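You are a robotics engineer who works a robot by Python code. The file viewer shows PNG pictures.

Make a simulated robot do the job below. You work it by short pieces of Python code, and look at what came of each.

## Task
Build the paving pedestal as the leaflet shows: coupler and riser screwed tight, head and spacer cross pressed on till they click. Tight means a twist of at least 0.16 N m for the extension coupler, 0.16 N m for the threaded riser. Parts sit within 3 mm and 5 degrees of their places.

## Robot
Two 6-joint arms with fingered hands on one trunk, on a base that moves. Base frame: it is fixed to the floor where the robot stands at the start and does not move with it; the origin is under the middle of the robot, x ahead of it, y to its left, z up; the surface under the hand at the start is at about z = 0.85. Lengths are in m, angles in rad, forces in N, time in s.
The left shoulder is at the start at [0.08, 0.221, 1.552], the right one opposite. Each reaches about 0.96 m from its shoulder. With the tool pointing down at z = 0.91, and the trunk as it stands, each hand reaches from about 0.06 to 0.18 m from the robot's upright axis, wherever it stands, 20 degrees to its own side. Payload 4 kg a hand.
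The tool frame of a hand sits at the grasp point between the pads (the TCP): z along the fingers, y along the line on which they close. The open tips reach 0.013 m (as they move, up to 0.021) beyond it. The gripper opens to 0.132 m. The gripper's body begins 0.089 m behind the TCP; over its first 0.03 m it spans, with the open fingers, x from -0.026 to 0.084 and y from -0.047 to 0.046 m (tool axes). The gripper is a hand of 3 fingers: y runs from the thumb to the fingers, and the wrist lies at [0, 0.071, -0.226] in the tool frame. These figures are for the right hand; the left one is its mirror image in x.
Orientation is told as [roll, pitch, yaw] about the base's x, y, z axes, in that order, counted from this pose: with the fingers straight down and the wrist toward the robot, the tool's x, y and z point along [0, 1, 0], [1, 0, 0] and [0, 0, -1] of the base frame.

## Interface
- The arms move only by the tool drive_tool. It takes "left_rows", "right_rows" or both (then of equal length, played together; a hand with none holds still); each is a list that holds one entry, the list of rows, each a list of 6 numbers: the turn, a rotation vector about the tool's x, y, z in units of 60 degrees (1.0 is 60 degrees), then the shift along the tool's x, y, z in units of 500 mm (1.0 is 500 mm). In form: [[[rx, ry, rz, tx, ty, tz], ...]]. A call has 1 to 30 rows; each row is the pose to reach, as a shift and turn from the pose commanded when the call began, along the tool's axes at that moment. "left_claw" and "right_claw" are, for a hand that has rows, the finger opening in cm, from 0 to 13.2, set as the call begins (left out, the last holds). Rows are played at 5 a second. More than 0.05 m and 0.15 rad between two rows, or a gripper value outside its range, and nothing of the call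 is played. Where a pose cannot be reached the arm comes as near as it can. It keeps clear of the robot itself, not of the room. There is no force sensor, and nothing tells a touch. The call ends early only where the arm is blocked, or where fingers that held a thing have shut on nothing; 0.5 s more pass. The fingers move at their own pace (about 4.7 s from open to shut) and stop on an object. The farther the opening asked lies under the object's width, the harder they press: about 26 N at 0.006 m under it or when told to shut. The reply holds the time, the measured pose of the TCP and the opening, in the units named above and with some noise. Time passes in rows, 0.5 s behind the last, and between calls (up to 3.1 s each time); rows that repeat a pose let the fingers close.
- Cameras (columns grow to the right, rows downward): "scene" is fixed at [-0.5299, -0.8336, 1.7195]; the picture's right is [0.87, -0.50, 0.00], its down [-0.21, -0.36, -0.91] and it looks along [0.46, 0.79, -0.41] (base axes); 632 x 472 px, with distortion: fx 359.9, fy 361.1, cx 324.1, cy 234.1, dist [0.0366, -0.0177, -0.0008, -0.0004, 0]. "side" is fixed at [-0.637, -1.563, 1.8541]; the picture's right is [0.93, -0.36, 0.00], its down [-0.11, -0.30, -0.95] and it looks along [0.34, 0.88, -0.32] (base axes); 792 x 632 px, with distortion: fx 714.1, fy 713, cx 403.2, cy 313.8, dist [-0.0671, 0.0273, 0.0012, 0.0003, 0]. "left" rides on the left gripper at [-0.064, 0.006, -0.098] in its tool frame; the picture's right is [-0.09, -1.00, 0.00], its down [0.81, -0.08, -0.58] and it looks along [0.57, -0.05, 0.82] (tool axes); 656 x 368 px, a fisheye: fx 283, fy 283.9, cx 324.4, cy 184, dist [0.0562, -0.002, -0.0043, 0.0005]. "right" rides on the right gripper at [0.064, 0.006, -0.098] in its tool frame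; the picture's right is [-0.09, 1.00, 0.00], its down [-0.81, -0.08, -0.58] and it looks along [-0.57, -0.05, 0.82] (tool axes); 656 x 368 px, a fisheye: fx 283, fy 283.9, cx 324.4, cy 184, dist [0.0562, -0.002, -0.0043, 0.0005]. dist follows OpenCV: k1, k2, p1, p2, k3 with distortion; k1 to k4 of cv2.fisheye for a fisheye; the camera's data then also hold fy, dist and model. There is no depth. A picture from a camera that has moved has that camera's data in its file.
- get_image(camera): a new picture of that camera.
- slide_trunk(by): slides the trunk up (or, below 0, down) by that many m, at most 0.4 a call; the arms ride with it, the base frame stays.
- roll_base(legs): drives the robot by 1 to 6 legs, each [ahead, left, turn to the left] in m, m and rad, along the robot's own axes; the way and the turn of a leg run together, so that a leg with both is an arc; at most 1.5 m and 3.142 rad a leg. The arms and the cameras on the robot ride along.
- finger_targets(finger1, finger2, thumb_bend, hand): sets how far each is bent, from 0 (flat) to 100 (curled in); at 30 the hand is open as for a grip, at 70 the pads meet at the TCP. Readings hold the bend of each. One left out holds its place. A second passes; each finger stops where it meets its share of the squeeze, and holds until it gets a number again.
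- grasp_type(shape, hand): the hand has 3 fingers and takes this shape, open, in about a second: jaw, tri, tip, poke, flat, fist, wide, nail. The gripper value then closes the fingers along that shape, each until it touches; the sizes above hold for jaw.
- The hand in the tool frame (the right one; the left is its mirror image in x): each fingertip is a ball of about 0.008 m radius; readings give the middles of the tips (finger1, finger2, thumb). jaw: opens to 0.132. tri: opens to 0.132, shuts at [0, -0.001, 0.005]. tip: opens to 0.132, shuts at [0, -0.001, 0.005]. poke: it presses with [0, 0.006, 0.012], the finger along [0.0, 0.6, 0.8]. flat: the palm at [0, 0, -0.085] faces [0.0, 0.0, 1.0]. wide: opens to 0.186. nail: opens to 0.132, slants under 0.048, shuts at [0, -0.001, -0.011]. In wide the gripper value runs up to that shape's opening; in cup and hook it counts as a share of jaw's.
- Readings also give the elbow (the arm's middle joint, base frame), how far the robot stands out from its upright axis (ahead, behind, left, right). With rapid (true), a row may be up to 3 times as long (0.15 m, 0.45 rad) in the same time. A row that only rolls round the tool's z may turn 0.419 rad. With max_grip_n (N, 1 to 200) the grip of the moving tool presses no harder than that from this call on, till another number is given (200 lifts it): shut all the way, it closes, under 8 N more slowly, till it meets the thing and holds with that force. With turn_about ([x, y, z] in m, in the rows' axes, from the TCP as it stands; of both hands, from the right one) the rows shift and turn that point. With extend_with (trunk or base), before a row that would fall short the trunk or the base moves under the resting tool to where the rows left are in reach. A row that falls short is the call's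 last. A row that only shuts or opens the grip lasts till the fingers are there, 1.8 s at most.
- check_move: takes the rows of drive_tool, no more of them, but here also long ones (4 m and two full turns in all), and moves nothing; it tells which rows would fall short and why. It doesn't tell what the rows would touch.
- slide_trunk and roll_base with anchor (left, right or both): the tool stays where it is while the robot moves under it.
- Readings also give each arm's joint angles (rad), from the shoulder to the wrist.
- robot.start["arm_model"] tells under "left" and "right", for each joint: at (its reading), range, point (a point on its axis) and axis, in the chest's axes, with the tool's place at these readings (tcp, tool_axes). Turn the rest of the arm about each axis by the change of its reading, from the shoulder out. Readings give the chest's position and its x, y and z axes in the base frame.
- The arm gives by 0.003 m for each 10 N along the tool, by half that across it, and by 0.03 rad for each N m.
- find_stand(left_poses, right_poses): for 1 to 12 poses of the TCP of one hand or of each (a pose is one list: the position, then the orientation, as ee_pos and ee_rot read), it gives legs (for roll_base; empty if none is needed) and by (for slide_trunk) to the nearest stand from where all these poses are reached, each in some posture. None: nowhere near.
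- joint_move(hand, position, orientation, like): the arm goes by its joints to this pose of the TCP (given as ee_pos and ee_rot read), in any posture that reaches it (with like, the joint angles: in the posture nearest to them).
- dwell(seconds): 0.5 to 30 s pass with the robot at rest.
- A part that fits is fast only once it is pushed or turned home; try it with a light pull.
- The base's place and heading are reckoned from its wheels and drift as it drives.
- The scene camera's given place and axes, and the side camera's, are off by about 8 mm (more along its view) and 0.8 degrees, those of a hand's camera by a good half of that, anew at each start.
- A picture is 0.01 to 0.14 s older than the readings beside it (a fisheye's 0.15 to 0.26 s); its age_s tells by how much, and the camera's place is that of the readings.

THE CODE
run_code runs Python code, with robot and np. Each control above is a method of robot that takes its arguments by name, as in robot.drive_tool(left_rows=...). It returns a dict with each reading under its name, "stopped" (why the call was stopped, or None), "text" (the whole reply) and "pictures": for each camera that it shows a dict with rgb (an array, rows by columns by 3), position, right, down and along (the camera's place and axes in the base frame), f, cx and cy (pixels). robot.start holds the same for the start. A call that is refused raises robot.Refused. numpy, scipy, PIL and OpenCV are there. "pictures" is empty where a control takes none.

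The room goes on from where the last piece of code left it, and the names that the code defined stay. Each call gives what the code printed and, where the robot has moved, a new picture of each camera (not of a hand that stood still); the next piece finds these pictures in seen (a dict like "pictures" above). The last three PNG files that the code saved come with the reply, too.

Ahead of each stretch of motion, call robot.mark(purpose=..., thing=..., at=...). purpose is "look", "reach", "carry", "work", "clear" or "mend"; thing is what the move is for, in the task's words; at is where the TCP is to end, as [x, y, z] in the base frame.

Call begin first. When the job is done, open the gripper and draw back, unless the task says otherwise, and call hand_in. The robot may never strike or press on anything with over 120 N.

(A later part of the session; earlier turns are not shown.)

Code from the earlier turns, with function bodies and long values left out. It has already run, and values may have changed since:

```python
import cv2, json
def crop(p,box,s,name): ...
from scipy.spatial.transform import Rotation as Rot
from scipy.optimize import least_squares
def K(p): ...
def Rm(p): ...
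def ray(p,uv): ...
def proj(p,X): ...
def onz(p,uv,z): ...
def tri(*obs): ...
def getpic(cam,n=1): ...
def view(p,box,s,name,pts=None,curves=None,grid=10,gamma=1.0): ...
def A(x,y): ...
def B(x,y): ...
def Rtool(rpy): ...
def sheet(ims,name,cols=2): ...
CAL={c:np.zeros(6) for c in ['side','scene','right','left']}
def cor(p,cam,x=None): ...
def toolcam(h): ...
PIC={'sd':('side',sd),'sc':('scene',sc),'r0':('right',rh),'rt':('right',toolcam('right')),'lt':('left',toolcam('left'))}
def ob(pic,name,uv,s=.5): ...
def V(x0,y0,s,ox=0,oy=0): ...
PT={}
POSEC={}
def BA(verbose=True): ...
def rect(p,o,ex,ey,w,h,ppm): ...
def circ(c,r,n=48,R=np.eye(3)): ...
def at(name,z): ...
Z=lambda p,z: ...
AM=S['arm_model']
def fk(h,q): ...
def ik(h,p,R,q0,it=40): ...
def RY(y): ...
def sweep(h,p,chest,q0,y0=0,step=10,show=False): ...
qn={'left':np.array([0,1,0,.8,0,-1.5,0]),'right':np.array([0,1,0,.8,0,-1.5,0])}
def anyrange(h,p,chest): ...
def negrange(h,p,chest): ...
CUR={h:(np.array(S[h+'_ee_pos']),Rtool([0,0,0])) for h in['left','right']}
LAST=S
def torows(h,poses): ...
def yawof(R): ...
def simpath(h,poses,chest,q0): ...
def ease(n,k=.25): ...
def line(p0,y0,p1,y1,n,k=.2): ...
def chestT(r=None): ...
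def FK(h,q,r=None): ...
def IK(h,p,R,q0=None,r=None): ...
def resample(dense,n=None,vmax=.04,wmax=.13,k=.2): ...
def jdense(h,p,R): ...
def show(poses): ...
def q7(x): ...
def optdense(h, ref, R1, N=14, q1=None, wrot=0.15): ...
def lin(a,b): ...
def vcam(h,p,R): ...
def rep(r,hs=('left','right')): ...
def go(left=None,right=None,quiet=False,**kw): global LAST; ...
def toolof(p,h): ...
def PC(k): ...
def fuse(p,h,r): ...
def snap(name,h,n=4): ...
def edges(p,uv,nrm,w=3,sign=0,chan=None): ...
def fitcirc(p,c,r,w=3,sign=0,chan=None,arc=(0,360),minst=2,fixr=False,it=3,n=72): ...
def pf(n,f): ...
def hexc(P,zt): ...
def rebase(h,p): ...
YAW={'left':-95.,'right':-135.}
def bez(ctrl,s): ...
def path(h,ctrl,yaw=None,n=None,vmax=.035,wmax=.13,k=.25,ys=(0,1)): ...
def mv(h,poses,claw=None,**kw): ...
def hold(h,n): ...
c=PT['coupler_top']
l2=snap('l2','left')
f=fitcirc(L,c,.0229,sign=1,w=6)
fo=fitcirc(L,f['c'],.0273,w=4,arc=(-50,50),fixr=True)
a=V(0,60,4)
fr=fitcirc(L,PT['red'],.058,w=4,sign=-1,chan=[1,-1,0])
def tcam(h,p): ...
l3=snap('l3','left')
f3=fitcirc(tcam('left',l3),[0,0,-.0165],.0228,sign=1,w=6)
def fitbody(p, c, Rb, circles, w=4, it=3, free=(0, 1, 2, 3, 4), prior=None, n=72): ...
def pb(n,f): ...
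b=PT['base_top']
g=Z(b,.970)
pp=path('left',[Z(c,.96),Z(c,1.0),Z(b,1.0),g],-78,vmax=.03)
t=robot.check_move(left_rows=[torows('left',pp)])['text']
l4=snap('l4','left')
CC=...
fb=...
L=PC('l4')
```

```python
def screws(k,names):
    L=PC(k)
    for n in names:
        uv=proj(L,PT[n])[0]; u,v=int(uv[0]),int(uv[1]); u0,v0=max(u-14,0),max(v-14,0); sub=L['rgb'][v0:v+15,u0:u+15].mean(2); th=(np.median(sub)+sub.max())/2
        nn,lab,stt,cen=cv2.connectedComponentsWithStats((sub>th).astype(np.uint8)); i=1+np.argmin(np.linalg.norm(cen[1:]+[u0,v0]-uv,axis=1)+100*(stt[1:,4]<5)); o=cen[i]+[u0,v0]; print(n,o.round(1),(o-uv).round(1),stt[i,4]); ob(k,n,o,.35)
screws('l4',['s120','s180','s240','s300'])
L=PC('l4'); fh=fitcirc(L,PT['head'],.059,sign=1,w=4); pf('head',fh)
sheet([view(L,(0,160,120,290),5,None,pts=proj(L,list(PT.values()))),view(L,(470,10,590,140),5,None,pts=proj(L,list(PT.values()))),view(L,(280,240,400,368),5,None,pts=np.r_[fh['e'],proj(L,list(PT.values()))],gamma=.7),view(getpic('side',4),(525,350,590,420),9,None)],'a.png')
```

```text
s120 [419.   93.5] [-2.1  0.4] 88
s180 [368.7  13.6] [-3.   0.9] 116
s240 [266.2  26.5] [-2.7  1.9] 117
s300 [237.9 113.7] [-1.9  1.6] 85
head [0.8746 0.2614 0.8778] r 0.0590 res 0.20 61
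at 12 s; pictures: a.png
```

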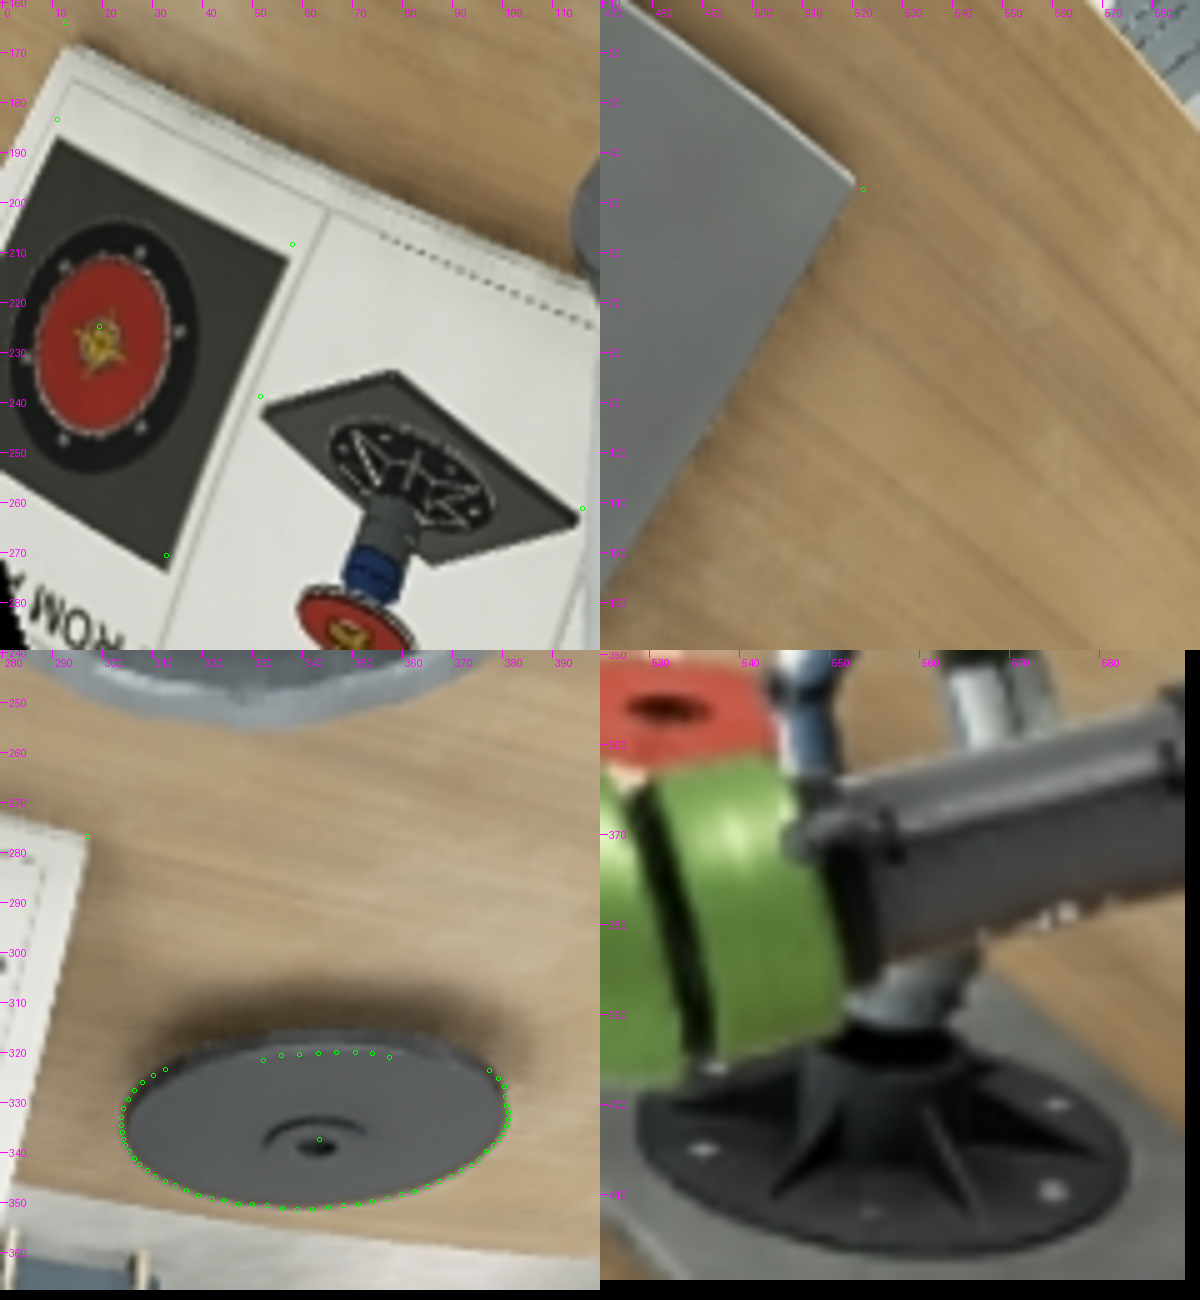

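```python
a=V(0,160,5)
for n,xy in dict(q3=(57,135),q4=(290,260),q1=(167,573),qc=(99,343),f2=(259,414),f1=(582,520)).items(): ob('l4',n,a(*xy))
ob('l4','slab_fl',V(470,10,5,600,0)(855,186)); a=V(280,240,5,0,650); ob('l4','head',a(316,1147)); ob('l4','leaf_bl',a(87,838),1)
BA(['base_top','coupler_top','red','head','riser','s180','slab_fl']); print({k:(v*1e3).round(1) for k,v in POSEC.items()})
def truetool(k):
    h=PIC[k][0]; t=cor(toolcam(h),h); p=PC(k); R=Rm(p)@Rm(t).T; return p['position']-R@t['position'],R
a,R=truetool('l4'); fb=fitbody(tcam('left',l4),[0,.0015,-.0175],np.eye(3),[CC[0],CC[2],CC[3]],w=5); pb('held',fb)
tip=fb['c']+.068*fb['ax']; print('tcp',a,'cmd',CUR['left'][0],'tip tool',tip,'tip',a+R@tip,'axis',R@fb['ax'],'socket',PT['base_top'])
L=PC('l4'); pf('rim',fitcirc(L,PT['base_top'],.0232,sign=1,arc=(130,260),fixr=True,minst=.5)); pf('plate',fitcirc(L,Z(PT['base_top'],.867),.085,sign=1,arc=[(60,150),(230,310)]))
```

```text
cost 32.416255102075965 zt 0.8521947732223837 0.0015587115437102881
[]
side [-0.0011  0.0003  0.0041 -0.0096  0.0073 -0.0046] [0.0042 0.0041 0.0036 0.0016 0.0017 0.002 ]
scene [ 0.0022  0.0008  0.0033 -0.0063 -0.0053  0.0022] [0.0039 0.0042 0.0031 0.0022 0.0023 0.0025]
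right [ 0.0011 -0.0079  0.0067  0.0008  0.0019  0.0007] [0.0006 0.0006 0.0007 0.0029 0.0023 0.002 ]
left [-0.0048 -0.0005 -0.0008  0.0016  0.0054 -0.0055] [0.0005 0.0005 0.0006 0.0026 0.002  0.0018]
base_top [0.5459 0.129  0.9024] [0.0005 0.0005 0.0008]
coupler_top [0.5024 0.3774 0.9195] [0.0009 0.0006 0.0013]
head [0.8778 0.2627 0.878 ] [0.0018 0.0009 0.0014]
red [0.6713 0.4791 0.8718] [0.0018 0.0012 0.0015]
riser [ 0.4544 -0.2984  0.9239] [0.0008 0.0008 0.0014]
s180 [0.4783 0.1355 0.8697] [0.0005 0.0006 0.0007]
slab_fl [0.4494 0.2586 0.8613] [0.0006 0.0007 0.0008]
{'r0': array([-0. ,  0.4,  0.3, -0.9, -0.1, -0.2]), 'l1': array([-0.1,  0.7, -0.1, -1.3,  1. , -2.4]), 'r1': array([-0.1, -0.5,  0.2,  0.9,  0. ,  0.4]), 'l2': array([ 0.4, -0. , -0.4,  0.1, -0.1, -0.5]), 'l4': array([ 0.5, -0.6,  0.2,  1.2,  0.3,  4. ])}
held [ 0.0016  0.0019 -0.0173] axis [-0.0112 -0.0071  0.9999] res 0.44 114
tcp [0.5445 0.1301 0.9697] cmd [0.5457 0.1295 0.97  ] tip tool [0.0008 0.0014 0.0506] tip [0.5456 0.1291 0.919 ] axis [-0.0123  0.0094 -0.9999] socket [0.5459 0.129  0.9024]
rim [0.5451 0.1289 0.9024] r 0.0232 res 0.17 26
plate [0.5461 0.1289 0.867 ] r 0.0847 res 0.10 32
at 12 s; pictures: none, as the robot has not moved
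```

```python
def about(h,pivot,rotvec,shift,n=None,vmax=.01,wmax=.12,k=.25):
    p0,Rr=CUR[h]; pivot=np.array(pivot,float); D=[]
    for s in np.linspace(0,1,100):
        Q=Rot.from_rotvec(np.array(rotvec,float)*s).as_matrix(); D.append((pivot+Q@(p0-pivot)+np.array(shift)*s,Q@Rr))
    return resample(D,n,vmax,wmax,k)
def turn(h,axis,deg,dz=0,n=None,wmax=.13,dxy=(0,0),k=.15): return about(h,[axis[0],axis[1],0],[0,0,np.radians(deg)],[dxy[0],dxy[1],dz],n,wmax=wmax,k=k)
ax=R@fb['ax']; rv=np.cross(ax,[0,0,-1])*.8; piv=CUR['left'][0]+CUR['left'][1]@tip
pp=about('left',piv,rv,[.0002,-.0001,-.025],vmax=.005)
robot.mark(purpose='carry',thing='extension coupler',at=pp[-1][0].tolist()); mv('left',pp)
def pnp(p,h,names=('s0','s60','s120','s180','s240','s300'),verbose=False):
    # tool pose from the base's screw heads, reading as prior
    L=cor(p,h); ob_=[]
    for n in names:
        uv=proj(L,PT[n])[0]; u,v=int(uv[0]),int(uv[1])
        if not(8<u<648 and 8<v<360): continue
        u0,v0=max(u-14,0),max(v-14,0); sub=p['rgb'][v0:v+15,u0:u+15].mean(2); med=np.median(sub)
        if med>110 or sub.max()<med+40: continue
        th=(med+sub.max())/2; nn,lab,stt,cen=cv2.connectedComponentsWithStats((sub>th).astype(np.uint8)); i=1+np.argmin(np.linalg.norm(cen[1:]+[u0,v0]-uv,axis=1)+100*(stt[1:,4]<5)); o=cen[i]+[u0,v0]
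        ar=cv2.contourArea(proj(L,circ(PT[n],.004)).astype(np.float32))
        if np.linalg.norm(o-uv)<8 and .75<stt[i,4]/ar<1.3: ob_.append((n,o))
    if len(ob_)<2: return None
    X=[PT[n] for n,o in ob_]; O=np.array([o for n,o in ob_])
    s=least_squares(lambda x:np.r_[(proj(cor(p,h,CAL[h]+x),X)-O).ravel()/.3,x/np.array([.002]*3+[.002]*3)],np.zeros(6),x_scale=.001)
    q=cor(p,h,CAL[h]+s.x); t=cor(toolcam(h),h); R=Rm(q)@Rm(t).T
    return q['position']-R@t['position'],R,[n for n,o in ob_],np.abs(s.fun[:-6]).max()*.3,q
HC={'c':fb['c']}
def chk_c(name):
    p=snap(name,'left',3); fb=fitbody(tcam('left',p),HC['c'],np.eye(3),[CC[0],CC[2],CC[3]],w=6); HC['c']=fb['c']; pb('in hand',fb)
    o=pnp(p,'left'); a,R=o[:2] if o else p['tcp']
    print('pnp',o and o[2:4],'tcp',a,'read',p['tcp'][0],'top',a+R@fb['c'],'tip',a+R@(fb['c']+.068*fb['ax']),'axis',R@fb['ax']); return fb
fb=chk_c('l5')
```

```text
t 13.2 stopped None chest [0.0013, -0.0015, 1.5559]
left [0.5441 0.1316 0.948 ] yaw -77.8 err mm [-1.3  1.9  3. ] mrad [-1.  6.  3.] open 0.0498 tips [[-11.5, 32.4, 5.0], [11.6, 33.4, 4.9], [-0.9, -33.0, 3.0]] q [-0.318, 0.337, 0.0, 1.227, -0.618, -1.89, -1.141]
in hand [ 0.0017  0.0017 -0.0174] axis [-0.0202 -0.0139  0.9997] res 0.39 113
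pnp (['s120', 's180', 's240', 's300'], np.float64(0.3777345877451666)) tcp [0.5443 0.1294 0.9483] read [0.5445 0.1308 0.9479] top [0.5463 0.1282 0.9657] tip [0.5449 0.1283 0.8977] axis [-0.0197  0.0016 -0.9998]
at 13 s; pictures: scene, left, side
```

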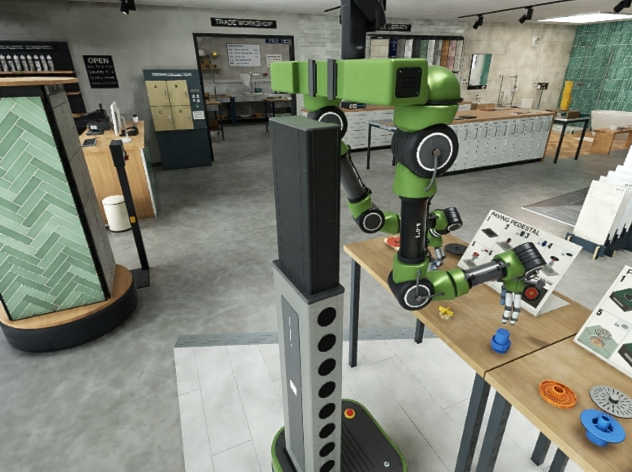

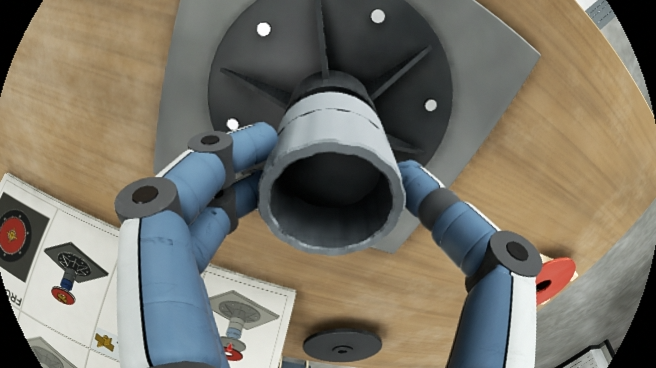

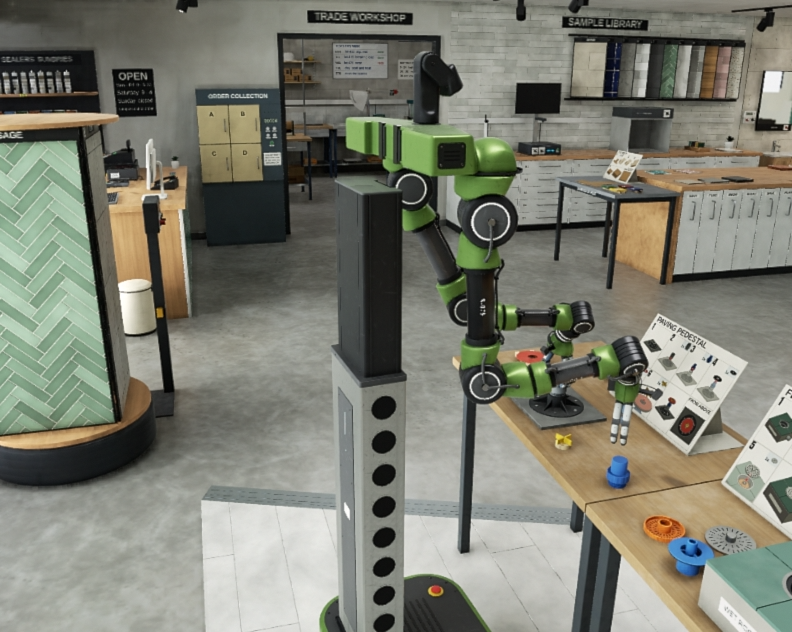

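```python
AXL=np.array([.5466,.1284])
sv=[view(getpic('side',4),(535,375,580,410),14,None,gamma=.6)]
pp=turn('left',AXL,-105,-.001)
t=robot.check_move(left_rows=[torows('left',pp)])['text']; print(t)
if t.startswith('every'):
    robot.mark(purpose='work',thing='extension coupler',at=pp[-1][0].tolist()); mv('left',pp)
    fb=chk_c('l6')
sv.append(view(getpic('side',4),(535,375,580,410),14,None,gamma=.6))
sheet(sv+[view(PIC[k][1],(240,50,420,260),3.5,None,gamma=.7) for k in('l5','l6')],'a.png')
```

```text
every row is in reach
left fingertips at the last pose, as now bent (base frame): [[0.517, 0.144, 0.939], [0.514, 0.12, 0.939], [0.581, 0.128, 0.941]]
t 17.0 stopped None chest [0.0012, -0.0012, 1.5558]
left [0.5476 0.1308 0.9463] yaw 177.1 err mm [-0.6  1.6  2.3] mrad [0. 1. 2.] open 0.0497 tips [[-11.5, 32.4, 5.0], [11.6, 33.4, 4.9], [0.2, -32.6, 2.8]] q [-0.208, 0.068, 0.0, 1.581, -0.115, -0.969, -2.95]
in hand [ 0.001   0.0019 -0.0183] axis [-0.0151 -0.0086  0.9998] res 0.27 111
pnp (['s0', 's60', 's120', 's180'], np.float64(0.47782084946499026)) tcp [0.5476 0.1301 0.9453] read [0.5486 0.1309 0.9463] top [0.5459 0.1293 0.9636] tip [0.5458 0.1298 0.8956] axis [-0.0021  0.0063 -1.    ]
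at 17 s; pictures: scene, left, side, a.png
```

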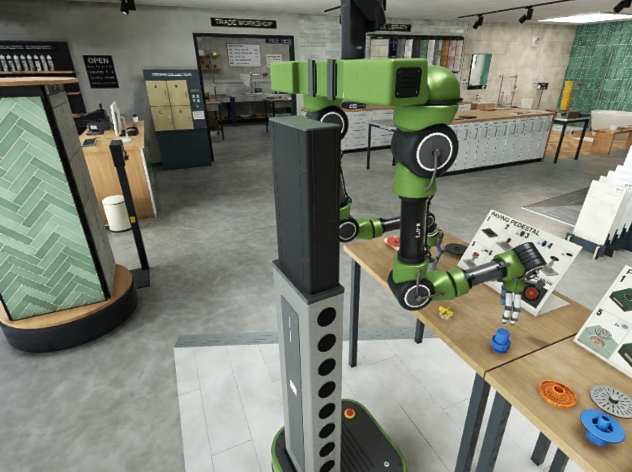

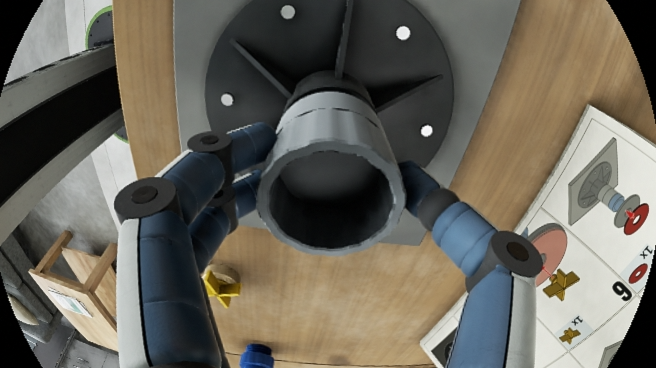

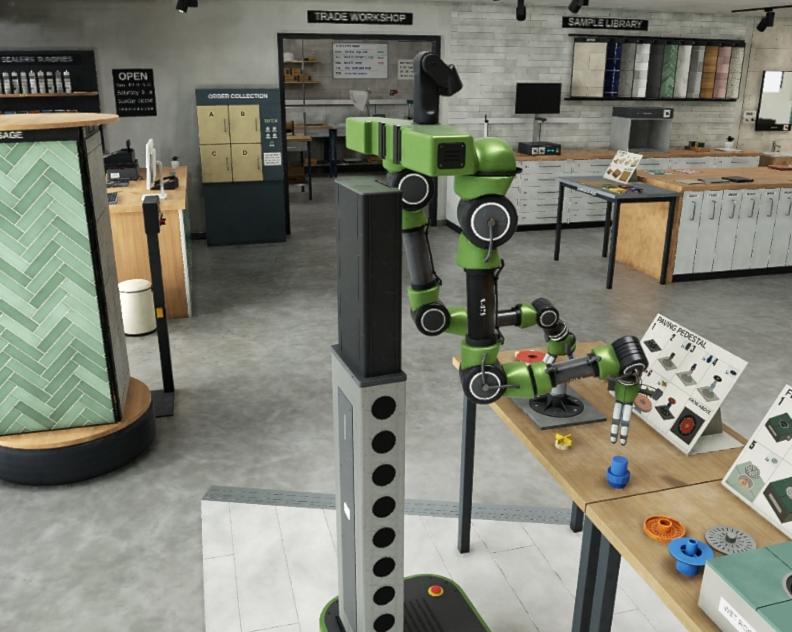

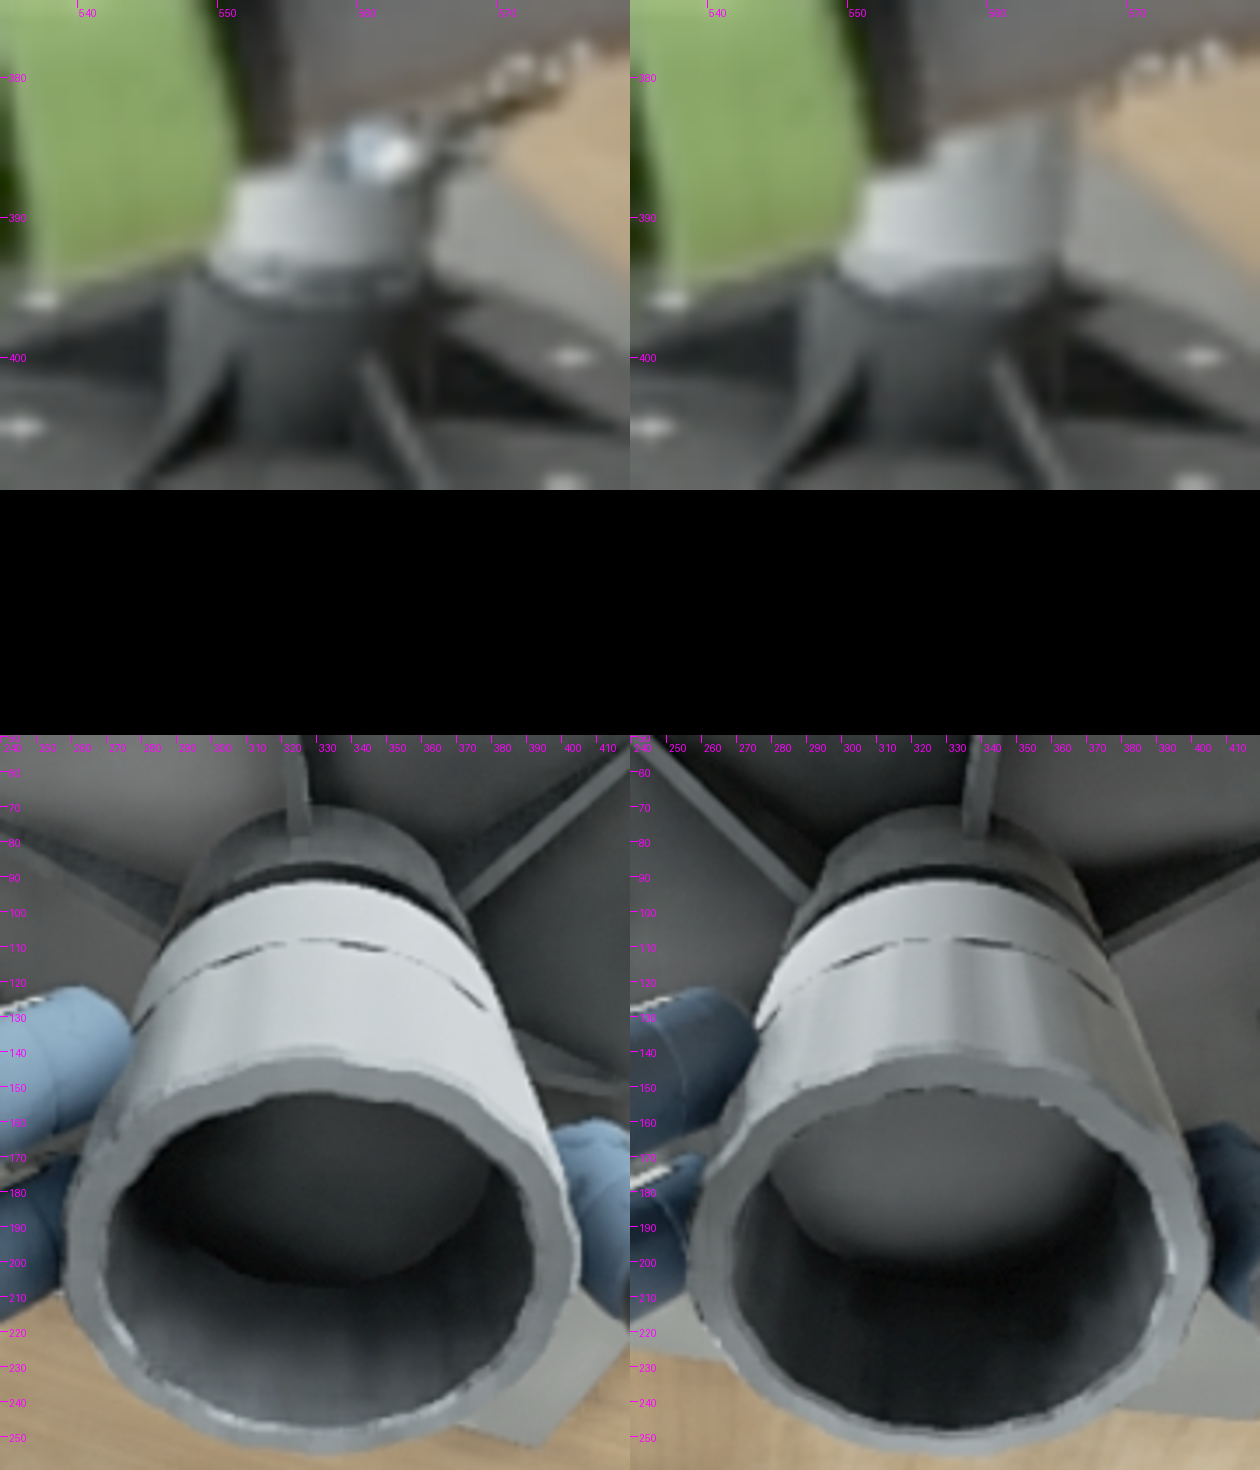

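```python
chn=np.array([0.0026,0,1.5556])
def j6min(h,p,chest):
    old=AM[h]['range'][5][:]; AM[h]['range'][5]=[-2.6,2.6]
    q0=qn[h].copy(); q0[6]=np.radians(-120)*(1 if h=='left' else -1); o=sweep(h,p,chest,q0,-120,5); AM[h]['range'][5]=old
    return (min(o),max(o)),round(min(q[5] for q in o.values()),3),round(min(q[3] for q in o.values()),2)
for z in(.945,.93,.925,.92):
    for dz in(0,.03,.036): print(z,dz,negrange('left',(.546,.129,z),chn+[0,0,dz]),j6min('left',(.546,.129,z),chn+[0,0,dz]))
for z in(.985,.975,.965):
    for dx,dz in[(0,0),(0,.03),(.06,.03),(.08,.03),(.1,.03)]: print('R',z,dx,dz,negrange('right',(.546,.129,z),chn+[dx,0,dz]),j6min('right',(.546,.129,z),chn+[dx,0,dz]))
print(LAST['text'][-700:])
```

```text
0.945 0 (-185, -65) ((-185, 160), np.float64(-2.176), np.float64(0.98))
0.945 0.03 (-185, -45) ((-185, 160), np.float64(-2.065), np.float64(0.84))
0.945 0.036 (-185, -35) ((-185, 160), np.float64(-2.04), np.float64(0.81))
0.93 0 (-185, -55) ((-185, 160), np.float64(-2.122), np.float64(0.92))
0.93 0.03 (-185, 160) ((-185, 160), np.float64(-2.002), np.float64(0.75))
0.93 0.036 (-185, 160) ((-185, 160), np.float64(-1.974), np.float64(0.71))
0.925 0 (-185, -55) ((-185, 160), np.float64(-2.104), np.float64(0.89))
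0.925 0.03 (-185, 160) ((-185, 160), np.float64(-1.979), np.float64(0.72))
0.925 0.036 (-185, 160) ((-185, 160), np.float64(-1.949), np.float64(0.68))
0.92 0 (-185, -50) ((-185, 160), np.float64(-2.085), np.float64(0.87))
0.92 0.03 (-185, 160) ((-185, 160), np.float64(-1.955), np.float64(0.69))
0.92 0.036 (-185, 160) ((-185, 160), np.float64(-1.923), np.float64(0.64))
R 0.985 0 0 (-135, -15) ((-135, -15), np.float64(-1.771), np.float64(0.36))
R 0.985 0 0.03 (-135, -30) ((-135, -30), np.float64(-1.589), np.float64(0.27))
R 0.985 0.06 0.03 (-130, 215) ((-130, 215), np.float64(-1.972), np.float64(0.48))
R 0.985 0.08 0.03 (-130, 5) ((-130, 215), np.float64(-2.064), np.float64(0.67))
R 0.985 0.1 0.03 (-130, -5) ((-130, 215), np.float64(-2.122), np.float64(0.8))
R 0.975 0 0 (-135, -20) ((-135, -20), np.float64(-1.711), np.float64(0.34))
R 0.975 0 0.03 (-135, -35) ((-135, -35), np.float64(-1.525), np.float64(0.21))
R 0.975 0.06 0.03 (-130, 215) ((-130, 215), np.float64(-1.905), np.float64(0.32))
R 0.975 0.08 0.03 (-130, 25) ((-130, 215), np.float64(-2.015), np.float64(0.6))
R 0.975 0.1 0.03 (-130, 5) ((-130, 215), np.float64(-2.081), np.float64(0.75))
R 0.965 0 0 (-135, -25) ((-135, -25), np.float64(-1.651), np.float64(0.31))
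R 0.965 0 0.03 (-135, -40) ((-135, -40), np.float64(-1.458), np.float64(0.21))
R 0.965 0.06 0.03 (-130, 20) ((-130, 20), np.float64(-1.837), np.float64(0.21))
R 0.965 0.08 0.03 (-130, 215) ((-130, 215), np.float64(-1.957), np.float64(0.52))
R 0.965 0.1 0.03 (-130, 15) ((-130, 215), np.float64(-2.037), np.float64(0.69))
-2.95]
left_elbow: [0.1422, 0.2076, 1.182]
right_ee_pos: [0.4573, -0.2866, 1.0014]
right_ee_rot: [-0.006, -0.006, -2.356]
right_opening: 0.0862
right_shape: jaw
right_bend: [44.0, 44.0, 44.0]
right_fingertips: [[0.012, 0.0502, 0.006], [-0.0117, 0.0509, 0.0059], [-0.0003, -0.0512, 0.0048]]
right_joint angles: [0.339, -0.082, 0.0, 1.908, 0.616, -1.501, 2.079]
right_elbow: [0.088, -0.2231, 1.1735]
left joints allow a turn about the tool's z of: [0.0, -2.094]
trunk travel left (down, up): [-0.804, 0.036]
robot x, y, heading: [0.0013, 0.0011, 0.004]
stands out: [0.62, 0.29, 0.306, 0.4]
chest position: [0.0012, -0.0012, 1.5558]
chest axes: [[1.0, 0.0, -0.0011], [0.0, 1.0, 0.0], [0.0011, 0.0, 1.0]]
at 17 s; pictures: none, as the robot has not moved
```

```python
robot.mark(purpose='work',thing='extension coupler',at=[.546,.129,.929])
mv('left',hold('left',1),claw=7.0)
r=robot.slide_trunk(by=.035,anchor='both'); LAST=r; rep(r); print(r['trunk travel left (down, up)'])
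fb=chk_c('l7')
def wind(h,p1,y1,nlead=4,wmax=.36):
    # level + shift during the first rows, then pure roll
    p0,R_=CUR[h]; y0=YAW[h]; sg=np.sign(y1-y0); tilt=Rot.from_matrix(R_@RY(y0).T).as_rotvec(); out=[]; y=y0
    for i,d in enumerate(np.linspace(.05,.14,nlead)):
        y+=sg*np.degrees(d); s=ease(nlead,.4)[i]; out.append((p0+(np.array(p1)-p0)*s,Rot.from_rotvec(tilt*(1-s)).as_matrix()@RY(y)))
    rem=abs(np.radians(y1-y)); n=3
    while True:
        v=np.minimum(np.minimum(.22+.08*np.arange(n),.07+.08*np.arange(n)[::-1]),wmax)
        if v.sum()>=rem: break
        n+=1
    for a in np.cumsum(v)/v.sum(): out.append((np.array(p1,float),RY(y+(y1-y)*a)))
    return out
pp=wind('left',Z(AXL,.928),152); print(len(pp),robot.check_move(left_rows=[torows('left',pp)])['text'])
```

```text
t 18.3 stopped None chest [0.0023, 0.0001, 1.5558]
left [0.5481 0.13   0.9448] yaw 176.9 err mm [-0.1  0.8  0.8] mrad [ 1.  2. -2.] open 0.069 tips [[-12.5, 43.6, 5.2], [12.0, 43.0, 5.8], [-0.1, -42.9, 3.6]] q [-0.209, 0.066, 0.0, 1.576, -0.113, -0.962, -2.951]
t 19.5 stopped None chest [0.0031, -0.0009, 1.5903]
left [0.5478 0.1299 0.9449] yaw 176.9 err mm [-0.4  0.7  0.9] mrad [ 1.  2. -2.] open 0.0691 tips [[-12.5, 43.6, 5.2], [12.0, 43.0, 5.8], [-0.1, -43.6, 3.6]] q [-0.211, 0.075, 0.0, 1.464, -0.124, -0.86, -2.936]
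right [ 0.4574 -0.2874  1.0013] yaw -135.0 err mm [-0.4 -0.7 -1. ] mrad [-1.  9.  0.] open 0.0862 tips [[12.0, 50.2, 6.0], [-11.7, 50.9, 5.9], [-0.3, -51.2, 4.8]] q [0.342, -0.091, 0.0, 1.815, 0.623, -1.419, 2.018]
[-0.839, 0.001]
in hand [-0.0007  0.0021 -0.0206] axis [-0.0089 -0.0147  0.9999] res 0.30 106
pnp (['s0', 's60', 's120', 's180'], np.float64(0.1563354884958699)) tcp [0.5473 0.1285 0.943 ] read [0.5476 0.1292 0.9446] top [0.5455 0.1295 0.9636] tip [0.5458 0.1296 0.8956] axis [ 0.0043  0.0014 -1.    ]
22 left hand would fall short: row 13, 14, 15, 16, 17, 18, 19, 20, 21, 22 (row 13: joint 6 at its end (1 is at the shoulder); short by 0.002 m and 2.862 rad; another posture of the arm reaches the last pose; with extend_with the robot looks for a place from which the rows are in reach)
left fingertips at the last pose, as now bent (base frame): [[0.514, 0.16, 0.923], [0.503, 0.139, 0.923], [0.585, 0.109, 0.924]]
at 20 s; pictures: scene, left, side
```

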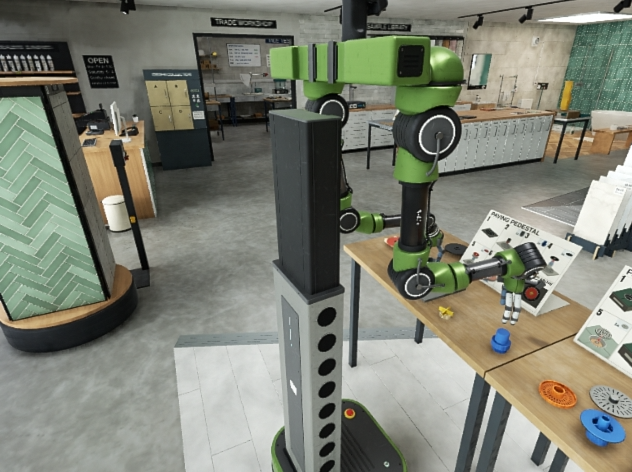

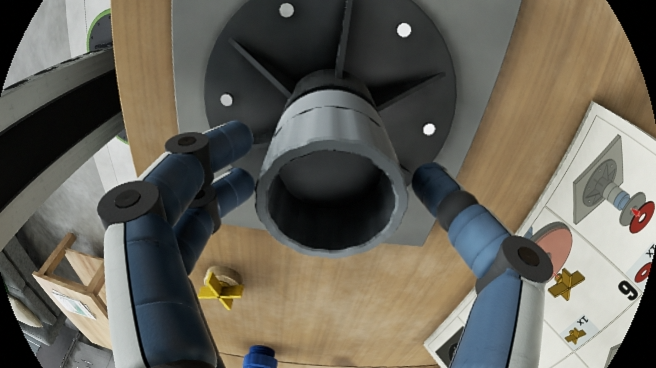

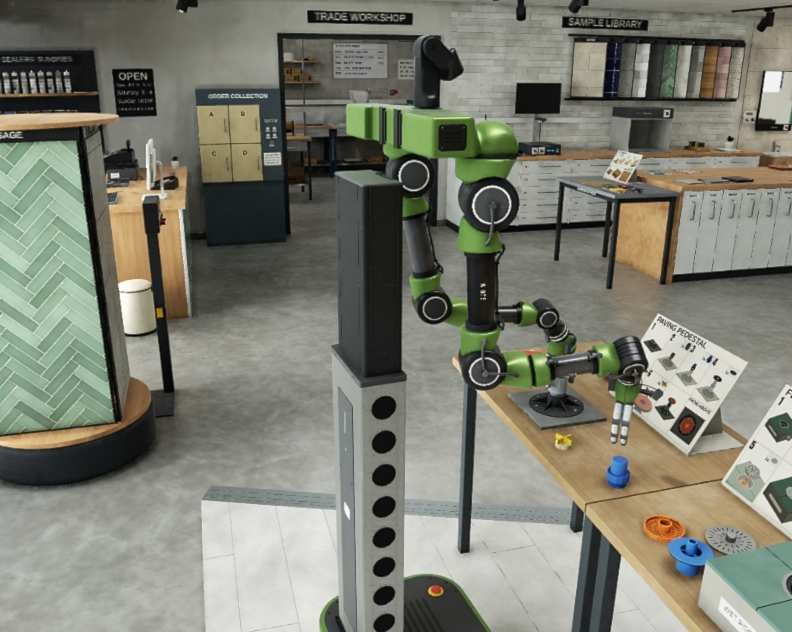

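```python
def torows(h,poses):
    p0,Rr=CUR[h]; out=[]; prev=np.zeros(3)
    for p,R in poses:
        v=Rot.from_matrix(Rr.T@R).as_rotvec(); n=np.linalg.norm(v)
        if n>1e-6:
            v2=v*(1-2*np.pi/n)
            if np.linalg.norm(v2-prev)<np.linalg.norm(v-prev): v=v2
        prev=v; out.append([float(round(x,6)) for x in np.r_[v/np.radians(60),Rr.T@(np.array(p)-p0)/.5]])
    return out
def ok(**k):
    t=robot.check_move(**{h+'_rows':[torows(h,p)] for h,p in k.items()})['text']; g=t.startswith('every')
    if not g: print(t)
    return g
pp=wind('left',Z(AXL,.927),150,wmax=.3); print(len(pp))
if ok(left=pp):
    mv('left',pp); YAW['left']=150.
    HC['c']=np.array([0,0,-.037]); fb=chk_c('l8')
```

```text
24
t 24.9 stopped None chest [0.003, -0.0009, 1.5903]
left [0.5459 0.1291 0.9251] yaw 150.1 err mm [-0.7  0.7 -1.9] mrad [-1. -2.  2.] open 0.0691 tips [[-12.5, 43.6, 5.2], [12.0, 43.0, 5.8], [-0.1, -43.6, 3.6]] q [-0.138, 0.084, 0.0, 1.401, 0.33, -0.85, 2.618]
in hand [-0.0009  0.0011 -0.0368] axis [-0.0097  0.0007  1.    ] res 0.35 99
pnp (['s0', 's120'], np.float64(0.3371177154488265)) tcp [0.5466 0.1276 0.9265] read [0.546  0.1287 0.9259] top [0.5461 0.129  0.9633] tip [0.5464 0.1294 0.8953] axis [ 0.0047  0.0064 -1.    ]
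at 25 s; pictures: scene, left, side
```

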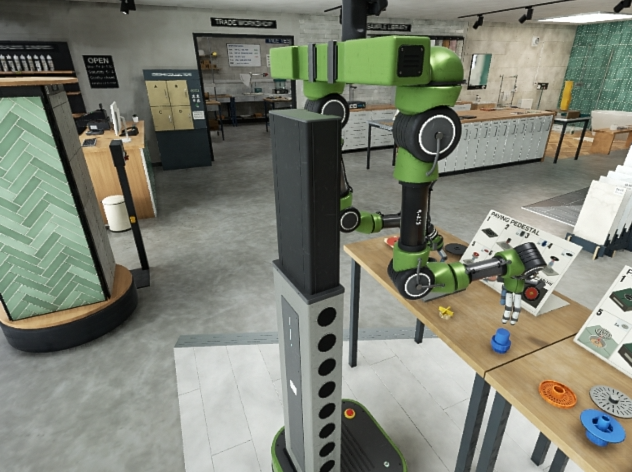

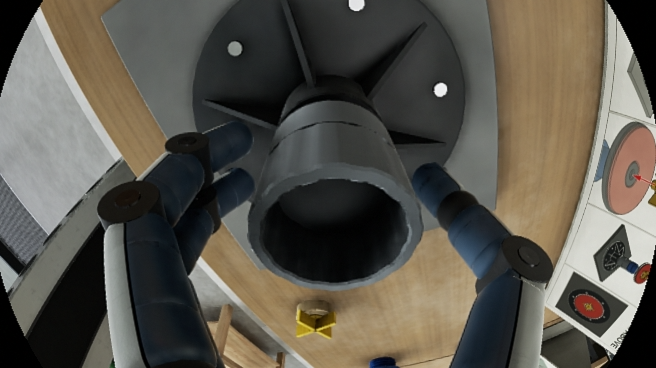

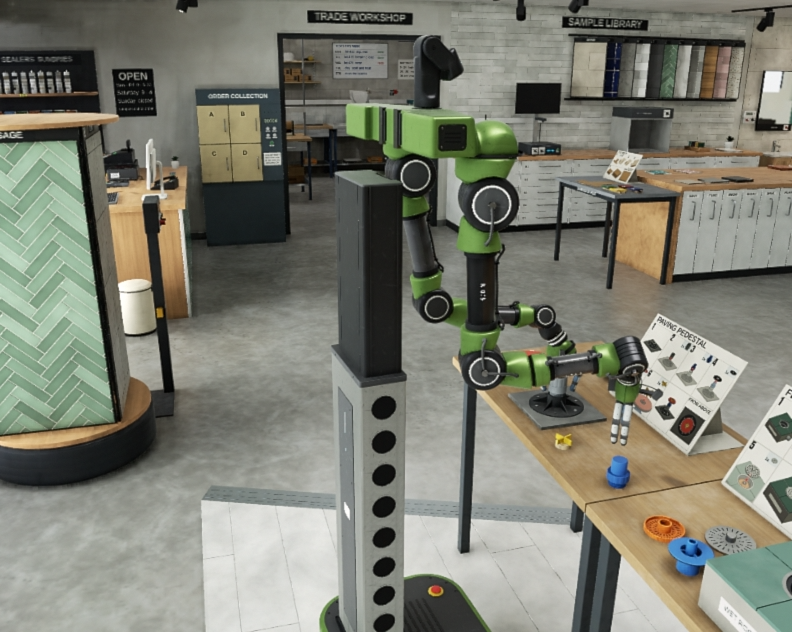

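```python
def mv(h,poses,claw=None,**kw):
    if claw is not None: kw[h+'_claw']=claw
    y=YAW[h]
    for p,R in poses: y+=(yawof(R)-y+180)%360-180
    r=go(**{h:poses},**kw); YAW[h]=y; return r
mv('left',hold('left',1),claw=4.0,max_grip_n=12)
pp=turn('left',AXL,-165,-.0035,wmax=.14); print(len(pp))
if ok(left=pp):
    robot.mark(purpose='work',thing='extension coupler',at=pp[-1][0].tolist()); mv('left',pp); fb=chk_c('l9')
sheet([view(PIC[k][1],(240,50,430,300),3.3,None,gamma=.7) for k in('l8','l9')],'a.png')
```

```text
t 26.0 stopped None chest [0.0034, -0.001, 1.5903]
left [0.5462 0.1293 0.9248] yaw 150.0 err mm [-0.4  0.9 -2.2] mrad [0. 0. 0.] open 0.0497 tips [[-12.1, 32.5, 5.3], [12.2, 32.8, 5.0], [-0.3, -32.7, 3.6]] q [-0.138, 0.086, 0.0, 1.4, 0.33, -0.852, 2.616]
24
t 31.3 stopped None chest [0.0033, -0.0002, 1.5902]
left [0.5448 0.1298 0.9241] yaw -14.9 err mm [-1.8  1.4  0.6] mrad [0. 8. 2.] open 0.0495 tips [[-12.1, 32.5, 5.3], [11.4, 31.5, 5.1], [-0.3, -32.7, 3.6]] q [-0.201, 0.553, 0.0, 0.705, -0.042, -1.962, -0.061]
in hand [-0.0011  0.0006 -0.038 ] axis [-0.001   0.0052  1.    ] res 0.36 102
pnp (['s180', 's240', 's300'], np.float64(1.083435101982566)) tcp [0.5457 0.1292 0.9236] read [0.5451 0.1301 0.9248] top [0.5463 0.1279 0.9615] tip [0.5462 0.1279 0.8935] axis [-0.0019 -0.0011 -1.    ]
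at 31 s; pictures: scene, left, side, a.png
```

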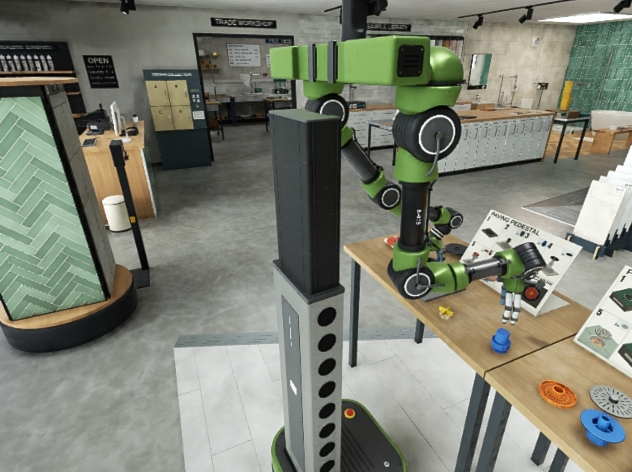

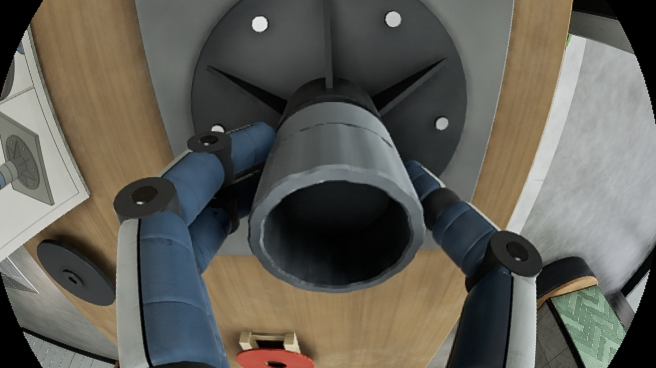

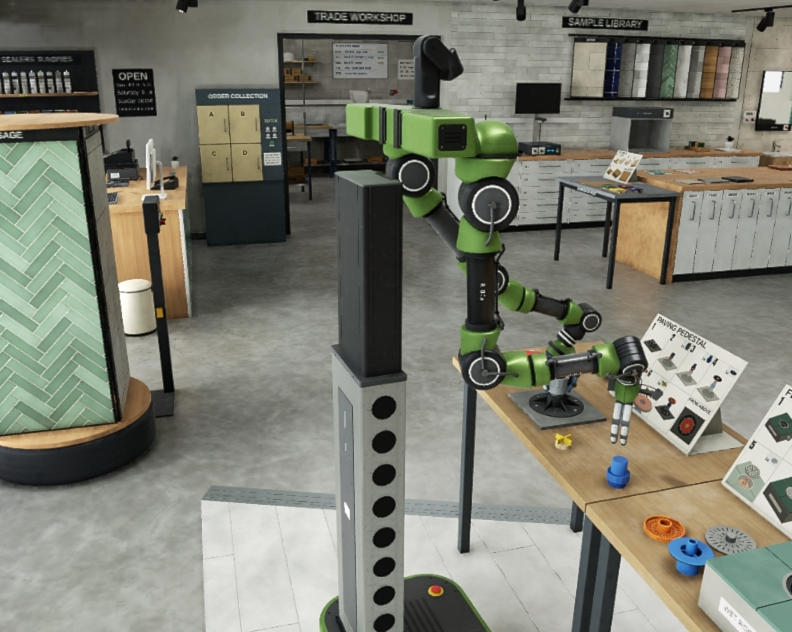

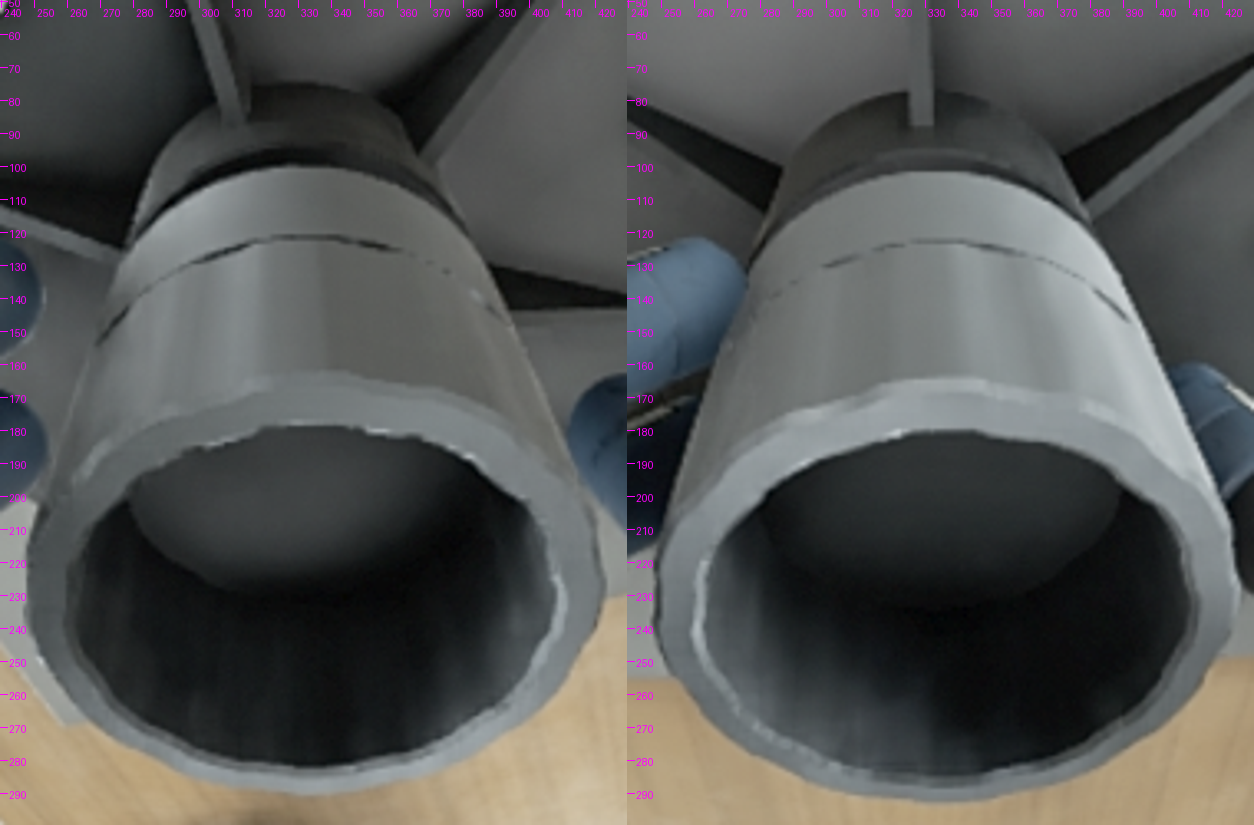

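```python
pp=turn('left',AXL,-168,-.0016,wmax=.14); print(len(pp))
if ok(left=pp):
    robot.mark(purpose='work',thing='extension coupler',at=pp[-1][0].tolist()); mv('left',pp); fb=chk_c('l10')
def phase(p,fb,r=.0229,N=12):
    f=fitcirc(p,fb['c'],r,sign=1,n=240,minst=1); X=onz(p,f['e'],fb['c'][2])-f['c']; t=np.arctan2(X[:,1],X[:,0]); rr=np.hypot(X[:,0],X[:,1])-f['r']
    return {n:(round(abs(np.mean(rr*np.exp(1j*n*t)))*2e3,2),round(np.degrees(np.angle(np.mean(rr*np.exp(1j*n*t))))/n,1)) for n in (10,12,14,16)}
for k,z in(('l4',-.017),('l6',-.018),('l8',-.037),('l9',-.038),('l10',-.038)):
    p=tcam('left',PIC[k][1]); f=fitbody(p,[0,.001,z],np.eye(3),[CC[0],CC[2],CC[3]],w=6); print(k,phase(p,f))
sheet([view(PIC[k][1],(240,50,430,300),3.3,None,gamma=.7) for k in('l8','l10')]+[view(getpic('side',4),(535,375,580,410),14,None,gamma=.6),sv[1]],'a.png')
```

```text
24
t 36.5 stopped None chest [0.0023, -0.0008, 1.5914]
left [0.5466 0.1294 0.9222] yaw 177.2 err mm [0.  1.  0.3] mrad [2. 1. 3.] open 0.0495 tips [[-12.1, 32.5, 5.3], [11.4, 31.5, 5.1], [-0.3, -32.7, 3.6]] q [-0.22, 0.077, 0.0, 1.398, -0.155, -0.787, -2.904]
in hand [-0.0013  0.0007 -0.0379] axis [-0.0023 -0.0018  1.    ] res 0.37 109
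pnp (['s0', 's60', 's120', 's180'], np.float64(0.5666474057451154)) tcp [0.5463 0.1281 0.9217] read [0.5469 0.1289 0.9228] top [0.5457 0.1293 0.9597] tip [0.5458 0.1296 0.8917] axis [ 0.0013  0.0041 -1.    ]
l4 {10: (np.float64(0.03), np.float64(9.3)), 12: (np.float64(0.27), np.float64(-10.5)), 14: (np.float64(0.02), np.float64(6.9)), 16: (np.float64(0.05), np.float64(3.5))}
l6 {10: (np.float64(0.04), np.float64(-13.4)), 12: (np.float64(0.23), np.float64(-12.6)), 14: (np.float64(0.03), np.float64(-2.2)), 16: (np.float64(0.04), np.float64(-9.4))}
l8 {10: (np.float64(0.07), np.float64(-13.5)), 12: (np.float64(0.19), np.float64(-10.3)), 14: (np.float64(0.04), np.float64(-5.3)), 16: (np.float64(0.04), np.float64(6.8))}
l9 {10: (np.float64(0.07), np.float64(8.7)), 12: (np.float64(0.19), np.float64(-11.4)), 14: (np.float64(0.02), np.float64(8.9)), 16: (np.float64(0.04), np.float64(7.5))}
l10 {10: (np.float64(0.01), np.float64(-14.8)), 12: (np.float64(0.23), np.float64(-9.9)), 14: (np.float64(0.05), np.float64(-1.0)), 16: (np.float64(0.05), np.float64(-5.4))}
at 37 s; pictures: scene, left, side, a.png
```

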